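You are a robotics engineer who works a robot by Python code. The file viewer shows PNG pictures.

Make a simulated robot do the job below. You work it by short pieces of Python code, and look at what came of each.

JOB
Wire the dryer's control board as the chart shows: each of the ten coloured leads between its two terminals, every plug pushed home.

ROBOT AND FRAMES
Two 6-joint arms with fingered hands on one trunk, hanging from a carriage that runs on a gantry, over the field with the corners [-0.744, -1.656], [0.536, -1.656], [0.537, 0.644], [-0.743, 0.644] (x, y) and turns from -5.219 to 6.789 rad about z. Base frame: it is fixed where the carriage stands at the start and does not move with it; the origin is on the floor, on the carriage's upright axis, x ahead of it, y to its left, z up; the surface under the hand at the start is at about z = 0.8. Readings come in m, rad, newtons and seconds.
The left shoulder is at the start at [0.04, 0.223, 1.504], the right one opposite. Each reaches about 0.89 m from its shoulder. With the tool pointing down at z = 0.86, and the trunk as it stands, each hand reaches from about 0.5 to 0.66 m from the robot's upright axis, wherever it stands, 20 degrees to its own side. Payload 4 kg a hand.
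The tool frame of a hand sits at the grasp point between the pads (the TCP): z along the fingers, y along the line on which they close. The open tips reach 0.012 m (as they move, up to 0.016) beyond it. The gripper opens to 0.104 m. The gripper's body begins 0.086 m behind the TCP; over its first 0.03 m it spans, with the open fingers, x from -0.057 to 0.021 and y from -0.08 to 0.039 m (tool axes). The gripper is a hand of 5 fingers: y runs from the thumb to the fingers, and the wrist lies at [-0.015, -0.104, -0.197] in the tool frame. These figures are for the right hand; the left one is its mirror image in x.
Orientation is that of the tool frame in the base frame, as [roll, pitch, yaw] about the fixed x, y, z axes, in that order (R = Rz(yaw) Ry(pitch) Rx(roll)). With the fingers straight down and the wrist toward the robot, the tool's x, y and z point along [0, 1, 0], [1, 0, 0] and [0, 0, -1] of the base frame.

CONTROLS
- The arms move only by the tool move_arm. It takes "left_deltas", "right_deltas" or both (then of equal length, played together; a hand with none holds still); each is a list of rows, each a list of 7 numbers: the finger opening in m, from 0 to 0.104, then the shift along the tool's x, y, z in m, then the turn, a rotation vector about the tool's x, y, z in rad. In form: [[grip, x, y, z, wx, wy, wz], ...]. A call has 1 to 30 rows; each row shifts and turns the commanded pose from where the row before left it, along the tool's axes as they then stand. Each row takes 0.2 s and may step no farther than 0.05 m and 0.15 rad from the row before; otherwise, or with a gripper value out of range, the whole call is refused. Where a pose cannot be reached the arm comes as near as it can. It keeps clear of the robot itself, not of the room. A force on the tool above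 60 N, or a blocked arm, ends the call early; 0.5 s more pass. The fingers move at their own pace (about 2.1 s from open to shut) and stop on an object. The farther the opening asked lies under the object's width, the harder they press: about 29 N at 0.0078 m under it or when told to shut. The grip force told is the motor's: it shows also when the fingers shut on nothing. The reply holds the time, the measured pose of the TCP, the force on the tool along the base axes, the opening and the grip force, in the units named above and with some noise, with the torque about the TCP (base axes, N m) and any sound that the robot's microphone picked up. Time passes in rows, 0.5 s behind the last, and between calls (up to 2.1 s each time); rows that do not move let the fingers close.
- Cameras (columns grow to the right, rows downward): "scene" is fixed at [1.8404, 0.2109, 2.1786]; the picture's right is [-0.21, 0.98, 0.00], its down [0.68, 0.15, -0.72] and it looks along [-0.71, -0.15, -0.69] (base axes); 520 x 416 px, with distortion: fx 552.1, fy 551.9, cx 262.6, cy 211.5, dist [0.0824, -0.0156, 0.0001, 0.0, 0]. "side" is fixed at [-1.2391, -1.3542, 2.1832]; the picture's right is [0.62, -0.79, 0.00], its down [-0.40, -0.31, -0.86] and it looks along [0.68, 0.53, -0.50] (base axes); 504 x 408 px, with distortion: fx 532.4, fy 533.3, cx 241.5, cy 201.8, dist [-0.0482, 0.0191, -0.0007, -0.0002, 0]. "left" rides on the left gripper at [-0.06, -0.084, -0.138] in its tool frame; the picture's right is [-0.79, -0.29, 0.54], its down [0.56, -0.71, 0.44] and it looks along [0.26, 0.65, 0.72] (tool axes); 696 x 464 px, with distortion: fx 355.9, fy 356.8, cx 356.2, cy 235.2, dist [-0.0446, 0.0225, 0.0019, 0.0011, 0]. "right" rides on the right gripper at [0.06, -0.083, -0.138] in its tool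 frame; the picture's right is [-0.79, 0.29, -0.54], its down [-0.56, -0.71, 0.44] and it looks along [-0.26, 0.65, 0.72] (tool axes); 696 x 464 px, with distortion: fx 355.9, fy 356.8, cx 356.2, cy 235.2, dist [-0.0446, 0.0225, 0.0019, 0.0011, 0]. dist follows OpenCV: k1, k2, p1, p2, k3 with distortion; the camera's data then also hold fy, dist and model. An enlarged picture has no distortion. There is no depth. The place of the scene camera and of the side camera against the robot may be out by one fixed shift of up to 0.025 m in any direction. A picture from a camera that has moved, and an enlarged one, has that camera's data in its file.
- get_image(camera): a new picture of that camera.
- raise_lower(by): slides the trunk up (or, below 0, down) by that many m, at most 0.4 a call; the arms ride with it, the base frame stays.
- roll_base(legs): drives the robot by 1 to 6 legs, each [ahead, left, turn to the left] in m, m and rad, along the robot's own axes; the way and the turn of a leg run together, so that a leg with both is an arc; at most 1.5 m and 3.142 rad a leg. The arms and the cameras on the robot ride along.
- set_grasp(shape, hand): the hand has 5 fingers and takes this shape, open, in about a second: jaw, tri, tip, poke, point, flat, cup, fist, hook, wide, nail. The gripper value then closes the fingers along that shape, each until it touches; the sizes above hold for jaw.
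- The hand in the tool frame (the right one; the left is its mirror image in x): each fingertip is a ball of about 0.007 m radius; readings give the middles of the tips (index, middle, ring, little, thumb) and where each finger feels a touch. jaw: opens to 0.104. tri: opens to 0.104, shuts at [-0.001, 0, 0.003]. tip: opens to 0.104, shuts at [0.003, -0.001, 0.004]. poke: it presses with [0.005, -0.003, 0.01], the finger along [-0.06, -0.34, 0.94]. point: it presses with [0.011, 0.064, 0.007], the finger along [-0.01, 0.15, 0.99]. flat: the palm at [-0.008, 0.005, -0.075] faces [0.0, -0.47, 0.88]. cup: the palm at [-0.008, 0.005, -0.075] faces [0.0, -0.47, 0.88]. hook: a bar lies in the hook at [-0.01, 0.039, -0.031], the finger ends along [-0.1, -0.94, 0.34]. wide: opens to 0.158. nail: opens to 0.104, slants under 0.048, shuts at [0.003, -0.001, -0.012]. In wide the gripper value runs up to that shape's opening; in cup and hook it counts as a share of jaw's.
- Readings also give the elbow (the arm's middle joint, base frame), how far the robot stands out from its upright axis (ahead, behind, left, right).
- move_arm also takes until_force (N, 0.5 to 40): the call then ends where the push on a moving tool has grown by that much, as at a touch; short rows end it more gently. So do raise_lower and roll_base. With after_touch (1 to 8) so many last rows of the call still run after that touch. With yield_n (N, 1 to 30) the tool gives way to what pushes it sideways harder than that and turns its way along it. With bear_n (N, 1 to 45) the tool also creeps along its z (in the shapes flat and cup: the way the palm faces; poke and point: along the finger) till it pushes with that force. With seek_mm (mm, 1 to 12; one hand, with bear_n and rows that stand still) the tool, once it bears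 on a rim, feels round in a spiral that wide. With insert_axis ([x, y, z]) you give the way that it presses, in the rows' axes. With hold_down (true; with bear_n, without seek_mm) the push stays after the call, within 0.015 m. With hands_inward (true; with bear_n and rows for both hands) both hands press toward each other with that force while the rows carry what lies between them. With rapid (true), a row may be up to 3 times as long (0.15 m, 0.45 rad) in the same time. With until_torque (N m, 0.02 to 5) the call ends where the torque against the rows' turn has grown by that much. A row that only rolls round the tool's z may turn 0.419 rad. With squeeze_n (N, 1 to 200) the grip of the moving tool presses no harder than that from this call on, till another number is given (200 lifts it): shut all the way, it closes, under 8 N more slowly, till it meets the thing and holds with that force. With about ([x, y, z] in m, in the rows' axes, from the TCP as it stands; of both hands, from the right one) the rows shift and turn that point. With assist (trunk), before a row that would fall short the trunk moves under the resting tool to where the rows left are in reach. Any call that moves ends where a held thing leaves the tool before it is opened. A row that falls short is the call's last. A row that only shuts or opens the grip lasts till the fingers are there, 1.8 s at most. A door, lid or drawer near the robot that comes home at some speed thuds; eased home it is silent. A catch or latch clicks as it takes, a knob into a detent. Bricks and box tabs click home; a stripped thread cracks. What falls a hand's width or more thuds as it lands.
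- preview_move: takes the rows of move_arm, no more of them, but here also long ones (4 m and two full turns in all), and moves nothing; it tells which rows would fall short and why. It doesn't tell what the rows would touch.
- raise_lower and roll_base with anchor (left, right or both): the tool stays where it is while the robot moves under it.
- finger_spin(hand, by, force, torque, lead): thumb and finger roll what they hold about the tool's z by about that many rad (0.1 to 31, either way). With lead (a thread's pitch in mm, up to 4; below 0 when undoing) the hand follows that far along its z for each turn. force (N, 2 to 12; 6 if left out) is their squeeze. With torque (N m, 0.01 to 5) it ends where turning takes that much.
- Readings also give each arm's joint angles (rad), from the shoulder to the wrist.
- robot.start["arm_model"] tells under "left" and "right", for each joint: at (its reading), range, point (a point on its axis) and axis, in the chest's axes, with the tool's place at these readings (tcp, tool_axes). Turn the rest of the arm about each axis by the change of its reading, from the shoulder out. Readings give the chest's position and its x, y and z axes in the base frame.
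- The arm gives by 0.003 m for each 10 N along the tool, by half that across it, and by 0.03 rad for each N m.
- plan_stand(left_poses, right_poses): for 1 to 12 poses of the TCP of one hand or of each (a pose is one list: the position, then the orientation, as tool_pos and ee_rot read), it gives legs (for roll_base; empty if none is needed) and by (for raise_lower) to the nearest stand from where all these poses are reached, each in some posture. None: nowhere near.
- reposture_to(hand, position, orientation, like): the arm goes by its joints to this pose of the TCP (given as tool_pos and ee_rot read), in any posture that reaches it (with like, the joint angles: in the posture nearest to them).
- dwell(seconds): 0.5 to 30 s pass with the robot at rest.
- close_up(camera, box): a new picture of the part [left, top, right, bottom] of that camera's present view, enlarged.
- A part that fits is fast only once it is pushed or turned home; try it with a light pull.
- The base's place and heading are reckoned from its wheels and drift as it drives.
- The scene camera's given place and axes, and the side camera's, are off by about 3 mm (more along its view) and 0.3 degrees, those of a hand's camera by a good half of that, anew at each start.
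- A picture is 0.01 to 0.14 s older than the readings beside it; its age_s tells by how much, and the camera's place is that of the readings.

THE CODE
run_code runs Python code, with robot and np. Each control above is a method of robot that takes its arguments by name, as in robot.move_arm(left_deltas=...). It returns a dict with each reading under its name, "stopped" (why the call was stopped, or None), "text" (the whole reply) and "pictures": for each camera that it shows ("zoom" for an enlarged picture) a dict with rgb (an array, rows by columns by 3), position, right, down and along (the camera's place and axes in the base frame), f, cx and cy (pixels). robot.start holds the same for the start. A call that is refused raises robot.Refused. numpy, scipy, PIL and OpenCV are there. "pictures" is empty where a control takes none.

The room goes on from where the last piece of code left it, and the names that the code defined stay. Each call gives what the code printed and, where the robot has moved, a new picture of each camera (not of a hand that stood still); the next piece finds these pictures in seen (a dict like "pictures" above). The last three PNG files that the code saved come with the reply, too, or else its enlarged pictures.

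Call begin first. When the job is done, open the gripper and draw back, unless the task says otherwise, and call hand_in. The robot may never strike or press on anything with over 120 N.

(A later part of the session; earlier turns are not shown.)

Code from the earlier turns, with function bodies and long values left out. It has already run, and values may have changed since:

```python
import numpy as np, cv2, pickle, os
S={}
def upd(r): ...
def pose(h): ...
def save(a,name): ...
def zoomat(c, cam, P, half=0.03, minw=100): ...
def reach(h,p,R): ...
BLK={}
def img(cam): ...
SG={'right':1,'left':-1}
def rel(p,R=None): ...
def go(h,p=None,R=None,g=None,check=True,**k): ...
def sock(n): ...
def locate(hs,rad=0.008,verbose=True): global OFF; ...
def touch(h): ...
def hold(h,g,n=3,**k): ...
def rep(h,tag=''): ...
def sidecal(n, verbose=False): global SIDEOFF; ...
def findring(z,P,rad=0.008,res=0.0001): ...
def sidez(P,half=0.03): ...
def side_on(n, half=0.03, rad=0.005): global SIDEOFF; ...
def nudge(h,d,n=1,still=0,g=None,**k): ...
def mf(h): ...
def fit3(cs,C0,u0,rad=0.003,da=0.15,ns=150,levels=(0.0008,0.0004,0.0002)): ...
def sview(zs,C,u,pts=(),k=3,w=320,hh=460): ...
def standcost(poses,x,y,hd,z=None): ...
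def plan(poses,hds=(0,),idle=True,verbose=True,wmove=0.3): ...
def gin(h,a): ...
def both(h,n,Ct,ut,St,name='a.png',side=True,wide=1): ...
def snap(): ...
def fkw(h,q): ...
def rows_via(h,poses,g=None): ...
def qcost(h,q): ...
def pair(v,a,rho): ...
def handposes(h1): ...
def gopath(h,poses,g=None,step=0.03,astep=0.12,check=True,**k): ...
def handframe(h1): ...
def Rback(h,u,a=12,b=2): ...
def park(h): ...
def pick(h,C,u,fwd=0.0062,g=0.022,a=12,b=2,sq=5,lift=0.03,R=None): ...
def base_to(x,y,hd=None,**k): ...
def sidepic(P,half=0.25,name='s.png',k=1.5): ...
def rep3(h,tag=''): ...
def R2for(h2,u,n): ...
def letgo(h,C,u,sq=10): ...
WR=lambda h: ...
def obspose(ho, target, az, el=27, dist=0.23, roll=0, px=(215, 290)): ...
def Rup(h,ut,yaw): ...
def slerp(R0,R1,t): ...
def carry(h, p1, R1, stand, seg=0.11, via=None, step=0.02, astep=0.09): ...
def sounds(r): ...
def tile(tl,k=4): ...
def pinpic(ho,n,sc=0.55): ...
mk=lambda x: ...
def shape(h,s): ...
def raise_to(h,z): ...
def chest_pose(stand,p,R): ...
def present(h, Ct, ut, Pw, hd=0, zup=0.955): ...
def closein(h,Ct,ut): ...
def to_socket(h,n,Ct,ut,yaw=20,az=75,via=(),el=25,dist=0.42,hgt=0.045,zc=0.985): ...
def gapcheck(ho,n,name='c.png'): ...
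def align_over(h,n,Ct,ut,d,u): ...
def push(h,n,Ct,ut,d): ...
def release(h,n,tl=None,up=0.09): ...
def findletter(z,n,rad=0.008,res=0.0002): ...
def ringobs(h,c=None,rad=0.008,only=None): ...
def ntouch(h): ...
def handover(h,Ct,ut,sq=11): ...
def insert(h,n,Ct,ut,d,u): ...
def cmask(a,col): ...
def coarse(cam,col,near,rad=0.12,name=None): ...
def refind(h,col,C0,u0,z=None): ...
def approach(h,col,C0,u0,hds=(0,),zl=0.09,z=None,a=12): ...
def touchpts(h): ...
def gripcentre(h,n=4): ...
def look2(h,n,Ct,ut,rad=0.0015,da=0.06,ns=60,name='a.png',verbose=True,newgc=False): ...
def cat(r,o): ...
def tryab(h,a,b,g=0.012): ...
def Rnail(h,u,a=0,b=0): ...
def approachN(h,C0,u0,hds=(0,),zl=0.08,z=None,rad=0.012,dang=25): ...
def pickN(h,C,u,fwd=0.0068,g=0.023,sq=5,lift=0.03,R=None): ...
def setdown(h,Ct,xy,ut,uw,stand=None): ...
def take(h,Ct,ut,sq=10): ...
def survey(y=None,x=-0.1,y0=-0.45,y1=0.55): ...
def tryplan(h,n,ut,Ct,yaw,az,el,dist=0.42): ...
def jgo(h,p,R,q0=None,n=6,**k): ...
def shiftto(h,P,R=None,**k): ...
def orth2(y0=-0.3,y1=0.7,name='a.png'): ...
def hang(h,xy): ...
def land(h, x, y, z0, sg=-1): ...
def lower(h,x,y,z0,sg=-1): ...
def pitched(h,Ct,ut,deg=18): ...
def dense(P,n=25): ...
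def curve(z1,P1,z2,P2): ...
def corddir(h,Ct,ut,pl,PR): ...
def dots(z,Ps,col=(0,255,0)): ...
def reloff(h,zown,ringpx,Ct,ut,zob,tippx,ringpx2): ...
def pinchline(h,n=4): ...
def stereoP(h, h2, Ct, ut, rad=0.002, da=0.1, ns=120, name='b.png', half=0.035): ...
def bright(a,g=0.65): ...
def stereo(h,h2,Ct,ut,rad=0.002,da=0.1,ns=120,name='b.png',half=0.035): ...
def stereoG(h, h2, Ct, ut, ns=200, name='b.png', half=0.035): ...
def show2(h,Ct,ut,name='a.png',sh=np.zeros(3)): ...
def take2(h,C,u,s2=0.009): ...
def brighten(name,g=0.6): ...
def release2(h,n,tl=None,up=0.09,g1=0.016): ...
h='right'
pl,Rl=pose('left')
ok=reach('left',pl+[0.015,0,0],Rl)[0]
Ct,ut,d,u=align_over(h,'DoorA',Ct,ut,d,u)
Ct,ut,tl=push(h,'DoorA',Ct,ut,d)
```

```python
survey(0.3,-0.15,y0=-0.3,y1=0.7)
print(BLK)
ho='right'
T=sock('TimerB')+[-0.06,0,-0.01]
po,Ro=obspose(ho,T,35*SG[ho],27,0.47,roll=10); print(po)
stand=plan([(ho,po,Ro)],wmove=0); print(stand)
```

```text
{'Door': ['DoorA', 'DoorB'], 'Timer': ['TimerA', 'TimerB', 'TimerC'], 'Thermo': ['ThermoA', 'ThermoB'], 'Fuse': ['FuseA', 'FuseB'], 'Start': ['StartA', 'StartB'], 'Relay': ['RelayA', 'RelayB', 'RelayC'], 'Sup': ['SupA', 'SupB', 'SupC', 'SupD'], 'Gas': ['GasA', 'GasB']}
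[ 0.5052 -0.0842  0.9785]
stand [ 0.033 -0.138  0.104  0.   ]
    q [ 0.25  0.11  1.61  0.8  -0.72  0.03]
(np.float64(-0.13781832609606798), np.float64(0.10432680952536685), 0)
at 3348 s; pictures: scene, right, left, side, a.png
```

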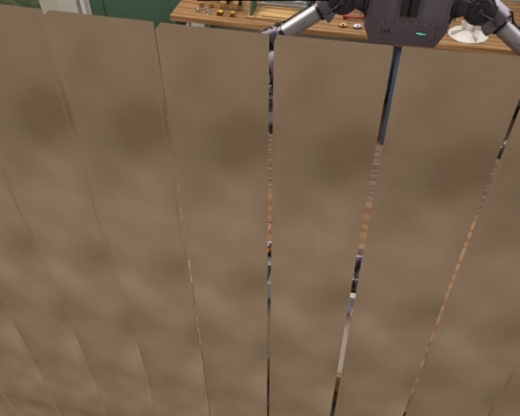

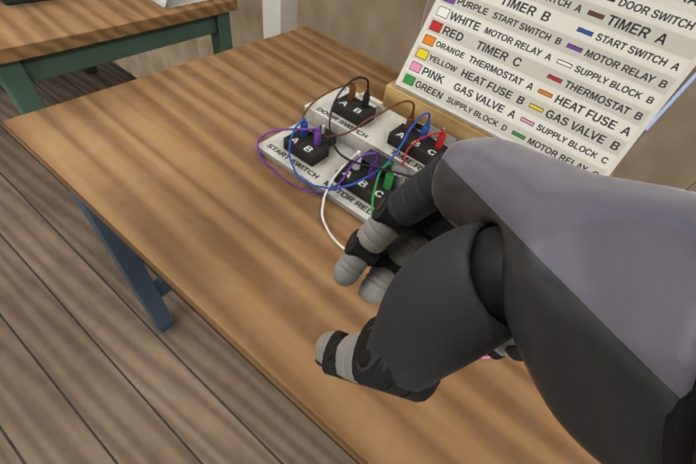

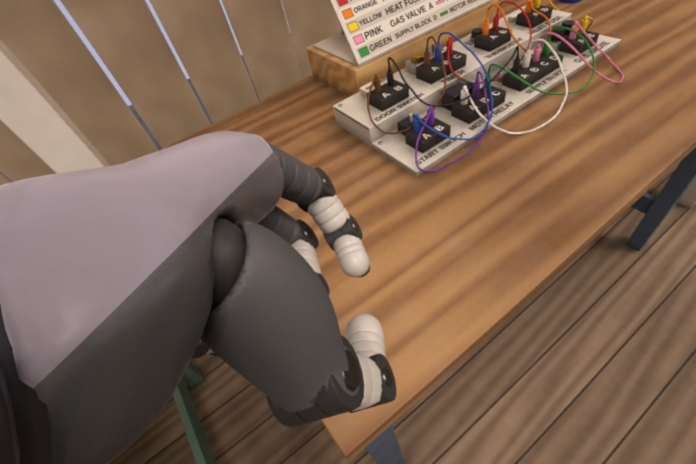

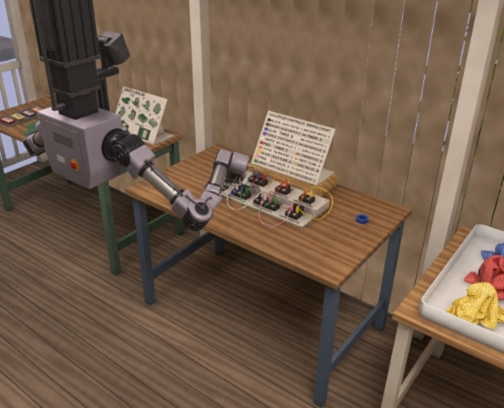

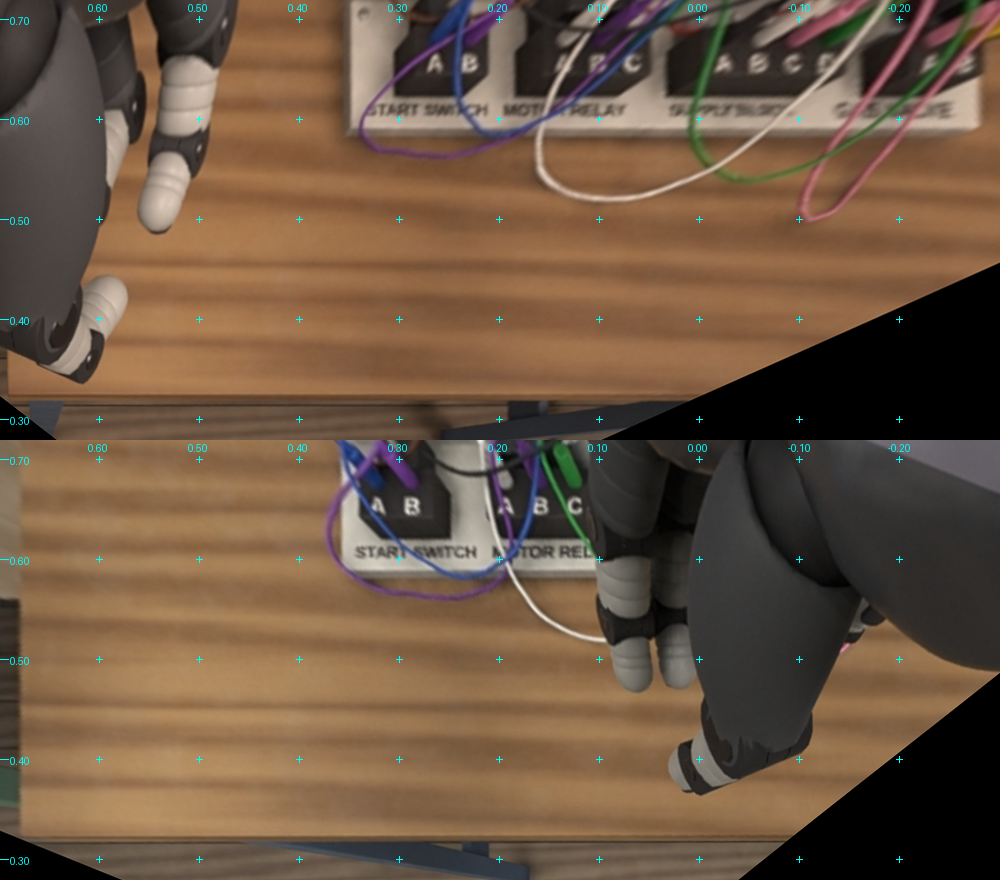

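```python
pc,Rc=chest_pose(stand,po+[0,0,0.02],Ro)
jgo(ho,*rel(pc,Rc),g=0.03)
pics={}
for (b1,b2) in (('Door','Start'),('Timer','Relay'),('Thermo','Sup'),('Fuse','Gas')):
    yy=np.mean([sock(n)[1] for n in BLK[b1]+BLK[b2]])
    base_to(stand[0],stand[1]+yy-T[1],0)
    upd(robot.dwell(seconds=0.6))
    c=img(ho)
    for b in (b1,b2):
        P=np.mean([sock(n) for n in BLK[b]],0)+[-0.008,0,0.008]
        pics[b]=zoomat(c,ho,P,0.045 if len(BLK[b])<4 else 0.052)
save(np.vstack([np.hstack([bright(pics[b]['rgb'],0.8) for b in row]) for row in (('Door','Timer'),('Start','Relay'))]),'a.png')
save(np.vstack([np.hstack([bright(pics[b]['rgb'],0.8) for b in row]) for row in (('Thermo','Fuse'),('Sup','Gas'))]),'b.png')
```

```text
at 3360 s; pictures: scene, right, left, side, a.png, b.png
```

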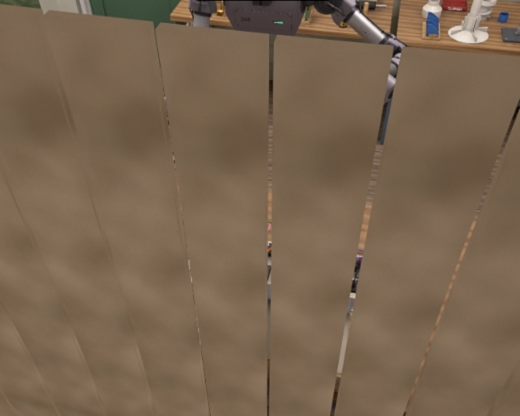

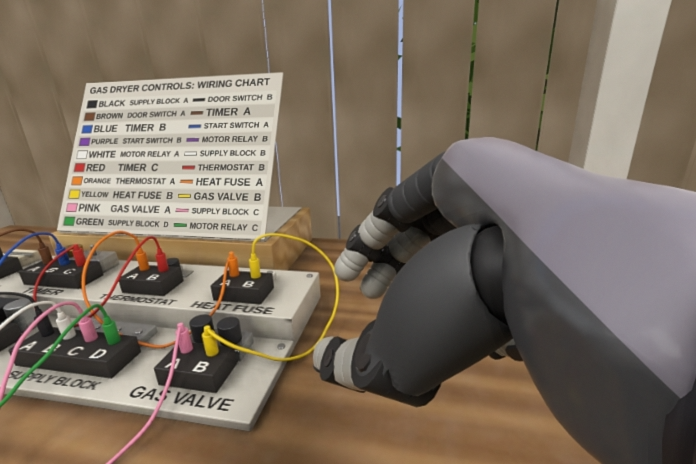

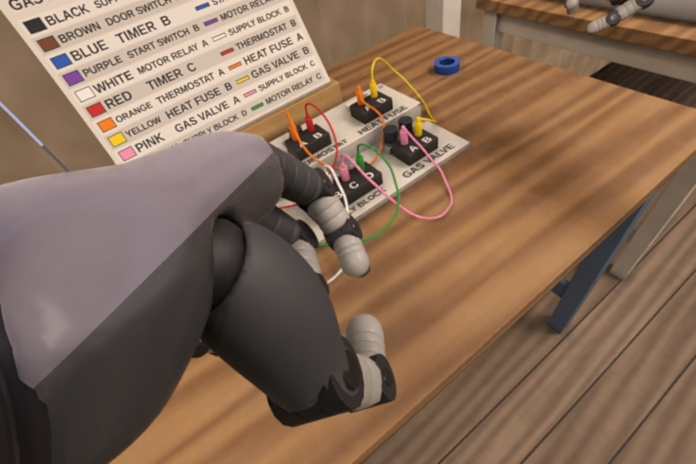

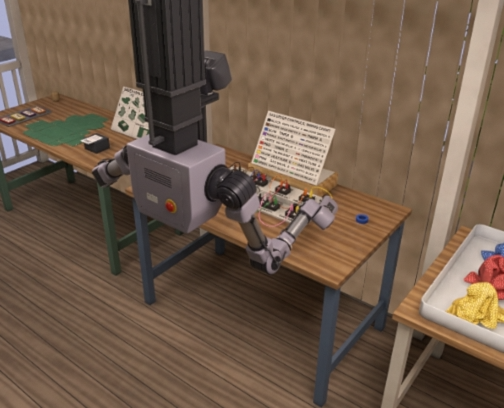

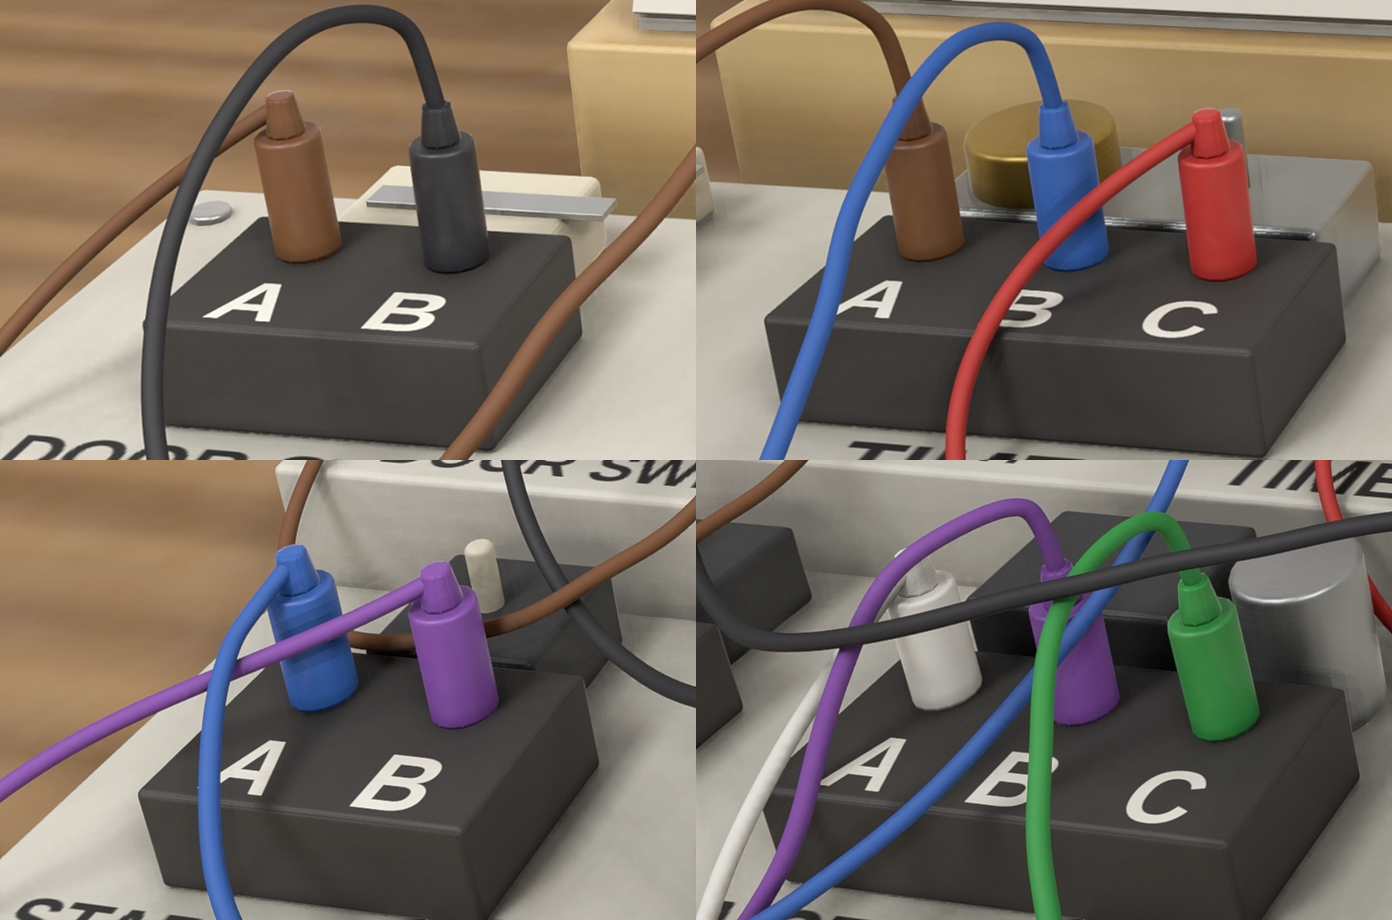

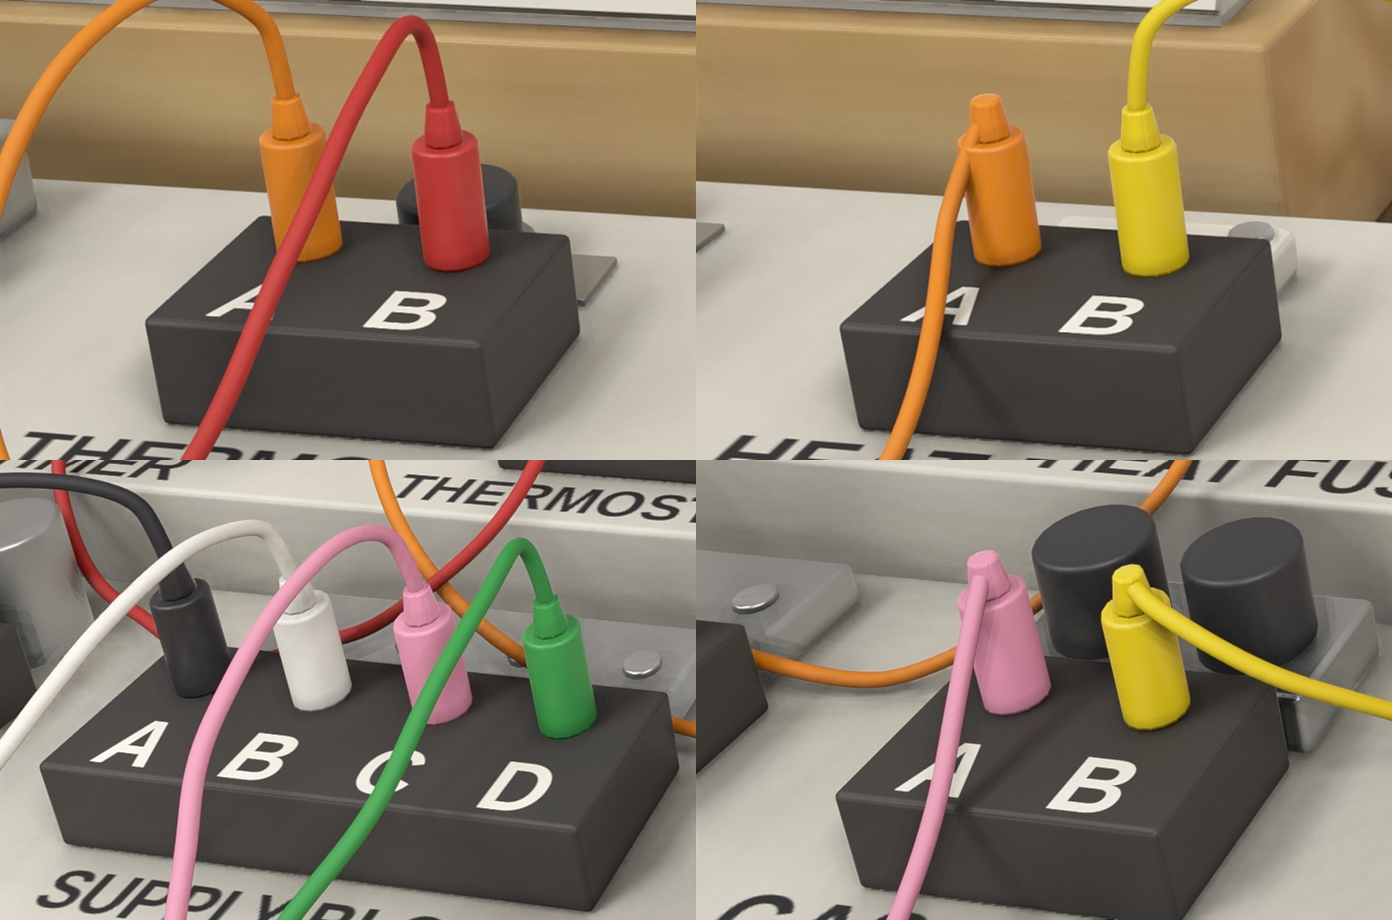

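```python
res={}
for (b1,b2) in (('Fuse','Gas'),('Thermo','Sup'),('Timer','Relay'),('Door','Start')):
    yy=np.mean([sock(n)[1] for n in BLK[b1]+BLK[b2]])
    base_to(stand[0],stand[1]+yy-T[1],0)
    upd(robot.dwell(seconds=0.6))
    locate([ho],verbose=False)
    if b1=='Thermo':
        zc_=zoomat(img(ho),ho,[0.93,0.04,1.0],0.17); save(zc_['rgb'],'c.png')
    for n in BLK[b1]+BLK[b2]:
        print(n,end=' '); res[n]=gapcheck(ho,n,None)
names=[n for b in BLK for n in BLK[b]]
tl=[]
for n in names:
    a=cv2.resize(res[n],None,fx=0.5,fy=0.5,interpolation=cv2.INTER_AREA).copy(); cv2.putText(a,n,(4,16),0,0.55,(255,255,255),2); tl.append(a)
save(tile(tl,7),'a.png')
```

```text
FuseA gap -0.0 mm, lean -0.6 deg, score 0.45, rings 8
FuseB gap -0.1 mm, lean -0.4 deg, score 0.48, rings 8
GasA gap 0.1 mm, lean 0.7 deg, score 0.44, rings 8
GasB gap 0.1 mm, lean 0.4 deg, score 0.59, rings 8
ThermoA gap -0.2 mm, lean -0.3 deg, score 0.41, rings 9
ThermoB gap -0.2 mm, lean -1.1 deg, score 0.49, rings 9
SupA gap -0.4 mm, lean 1.0 deg, score 0.28, rings 9
SupB gap -0.4 mm, lean 0.5 deg, score 0.35, rings 9
SupC gap -0.3 mm, lean 0.6 deg, score 0.42, rings 9
SupD gap -0.4 mm, lean 0.1 deg, score 0.49, rings 9
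TimerA gap 0.0 mm, lean 0.1 deg, score 0.30, rings 9
TimerB gap -0.4 mm, lean 0.1 deg, score 0.46, rings 9
TimerC gap -0.4 mm, lean -0.3 deg, score 0.48, rings 9
RelayA gap -0.3 mm, lean 0.5 deg, score 0.30, rings 9
RelayB gap -0.2 mm, lean -0.9 deg, score 0.37, rings 9
RelayC gap 0.1 mm, lean 1.3 deg, score 0.53, rings 9
DoorA gap 0.2 mm, lean 1.5 deg, score 0.29, rings 6
DoorB gap -0.4 mm, lean -0.0 deg, score 0.35, rings 6
StartA gap 0.2 mm, lean -0.1 deg, score 0.42, rings 6
StartB gap -0.2 mm, lean 0.0 deg, score 0.49, rings 6
at 3367 s; pictures: scene, right, left, side, c.png, a.png
```

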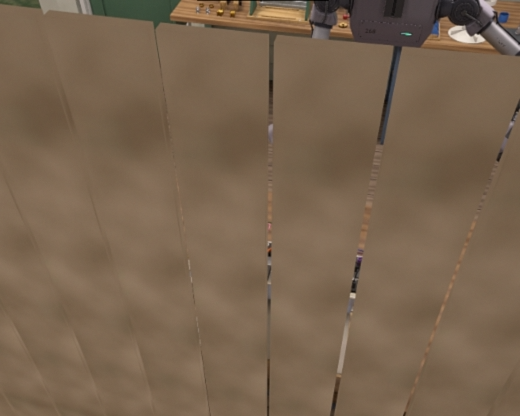

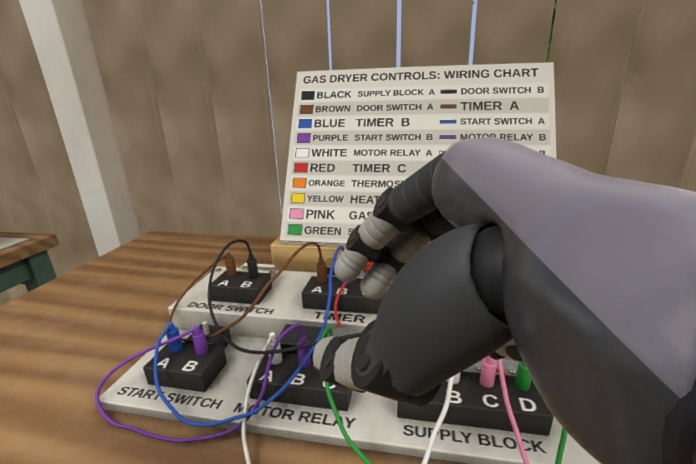

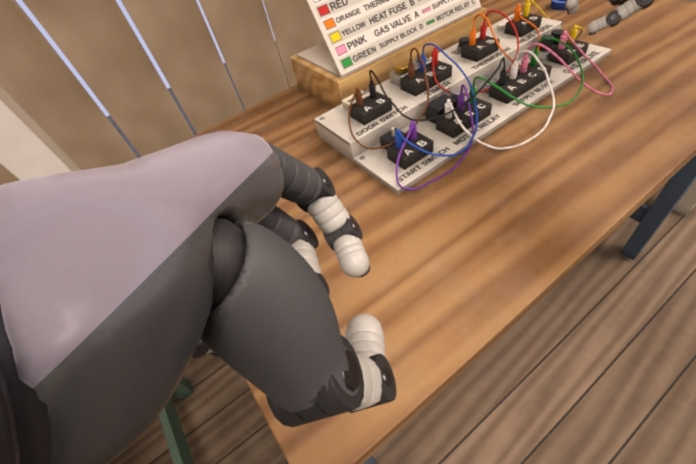

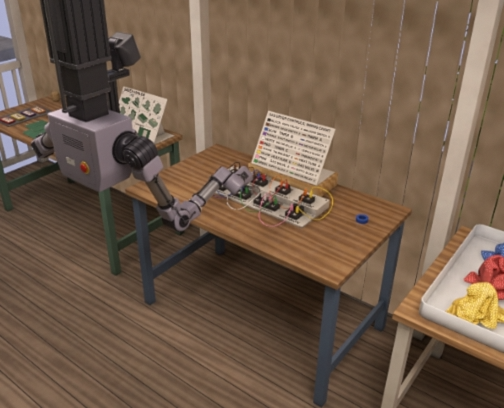

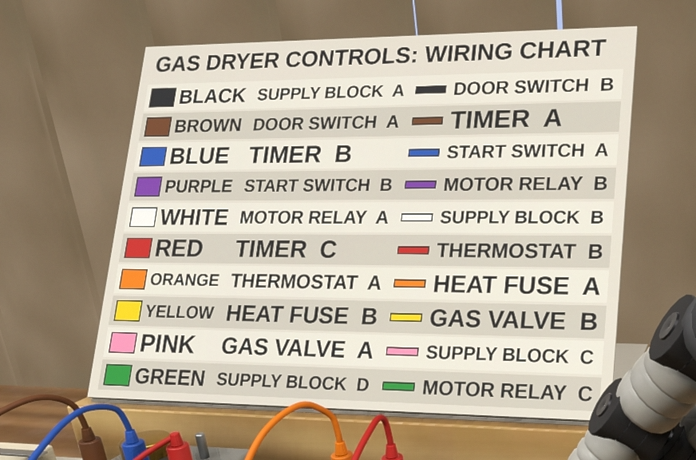

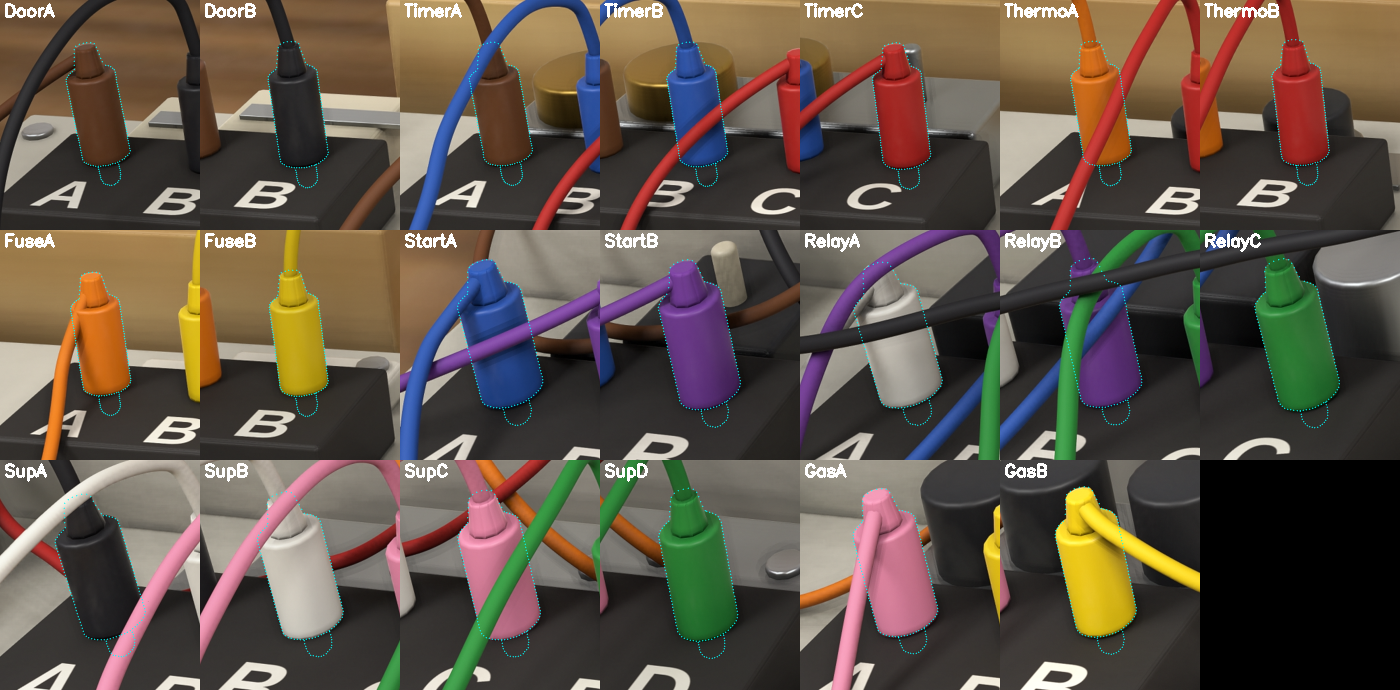

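```python
for k in ('right','left'): raise_to(k,1.06)
park('right'); park('left')
base_to(-0.3,0.05,0)
for k in ('right','left'):
    shape(k,'jaw'); hold(k,0.1,6,squeeze_n=200)
r=upd(robot.dwell(seconds=8)); print(sounds(r))
for k in ('right','left'): print(k,pose(k)[0].round(3),S[k+'_gripper_width'],touch(k),mf(k))
s0=robot.start['pictures']['side']['rgb']; s1=robot.get_image(camera='side')['pictures']['side']['rgb']
save(cv2.resize(np.hstack([s0,s1]).astype(np.uint8),None,fx=1.5,fy=1.5,interpolation=cv2.INTER_CUBIC),'a.png')
z=zoomat(img('left'),'left',[0.69,0.05,0.86],0.24); save(z['rgb'],'b.png')
```

```text
[]
right [ 0.163 -0.279  1.064] 0.0986 None [-0.02 -0.06  0.09]
left [0.158 0.385 1.066] 0.0983 None [-0.02 -0.06  0.03]
at 3389 s; pictures: scene, right, left, side, a.png, b.png
```

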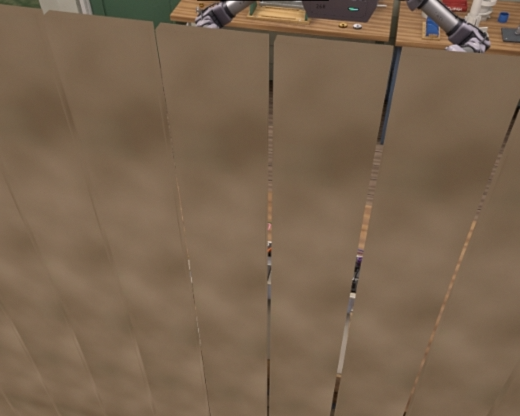

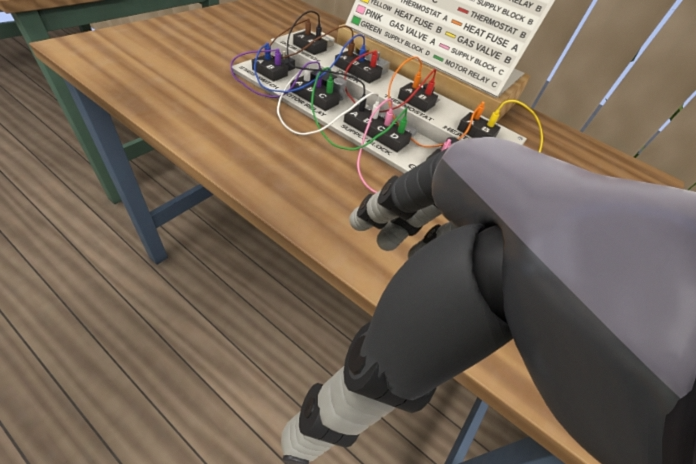

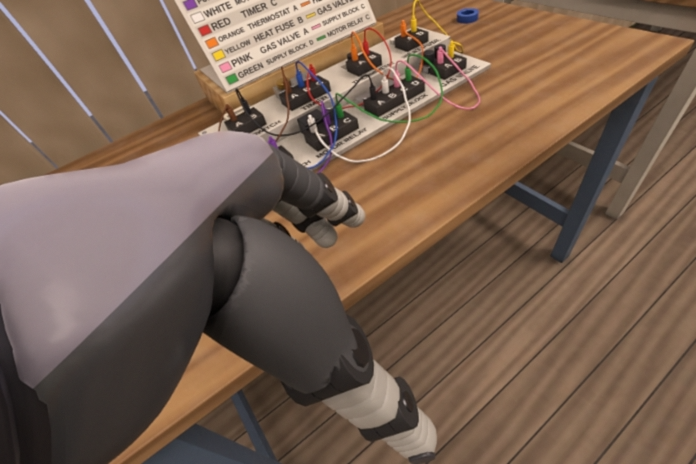

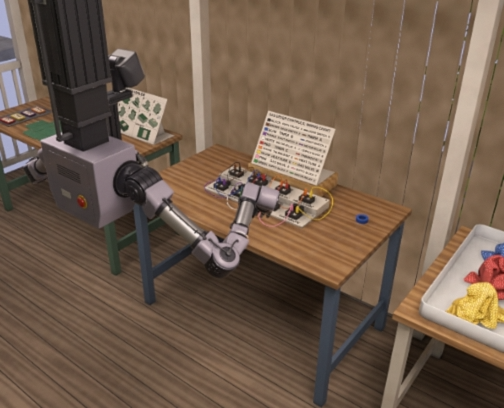

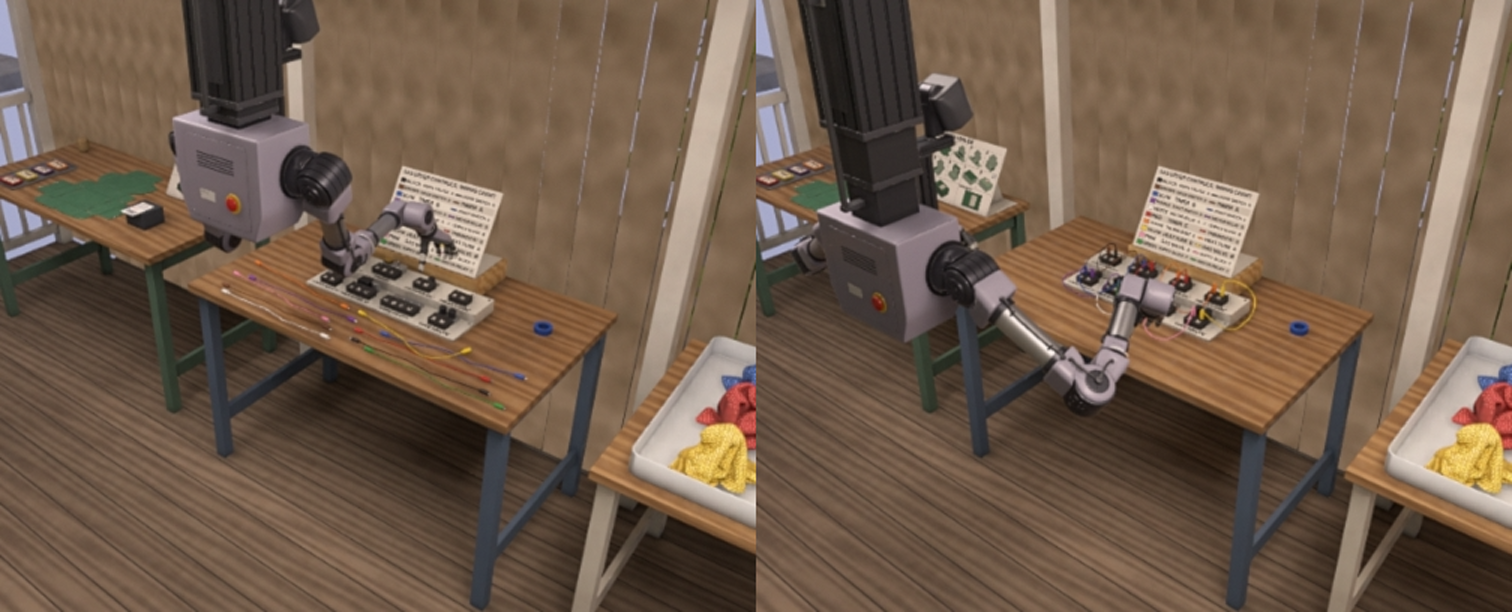

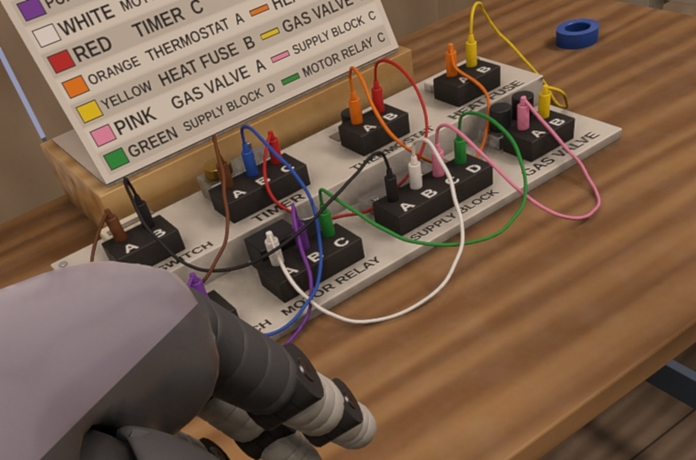

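Request:
hand_in()

```text
Handed in.
```

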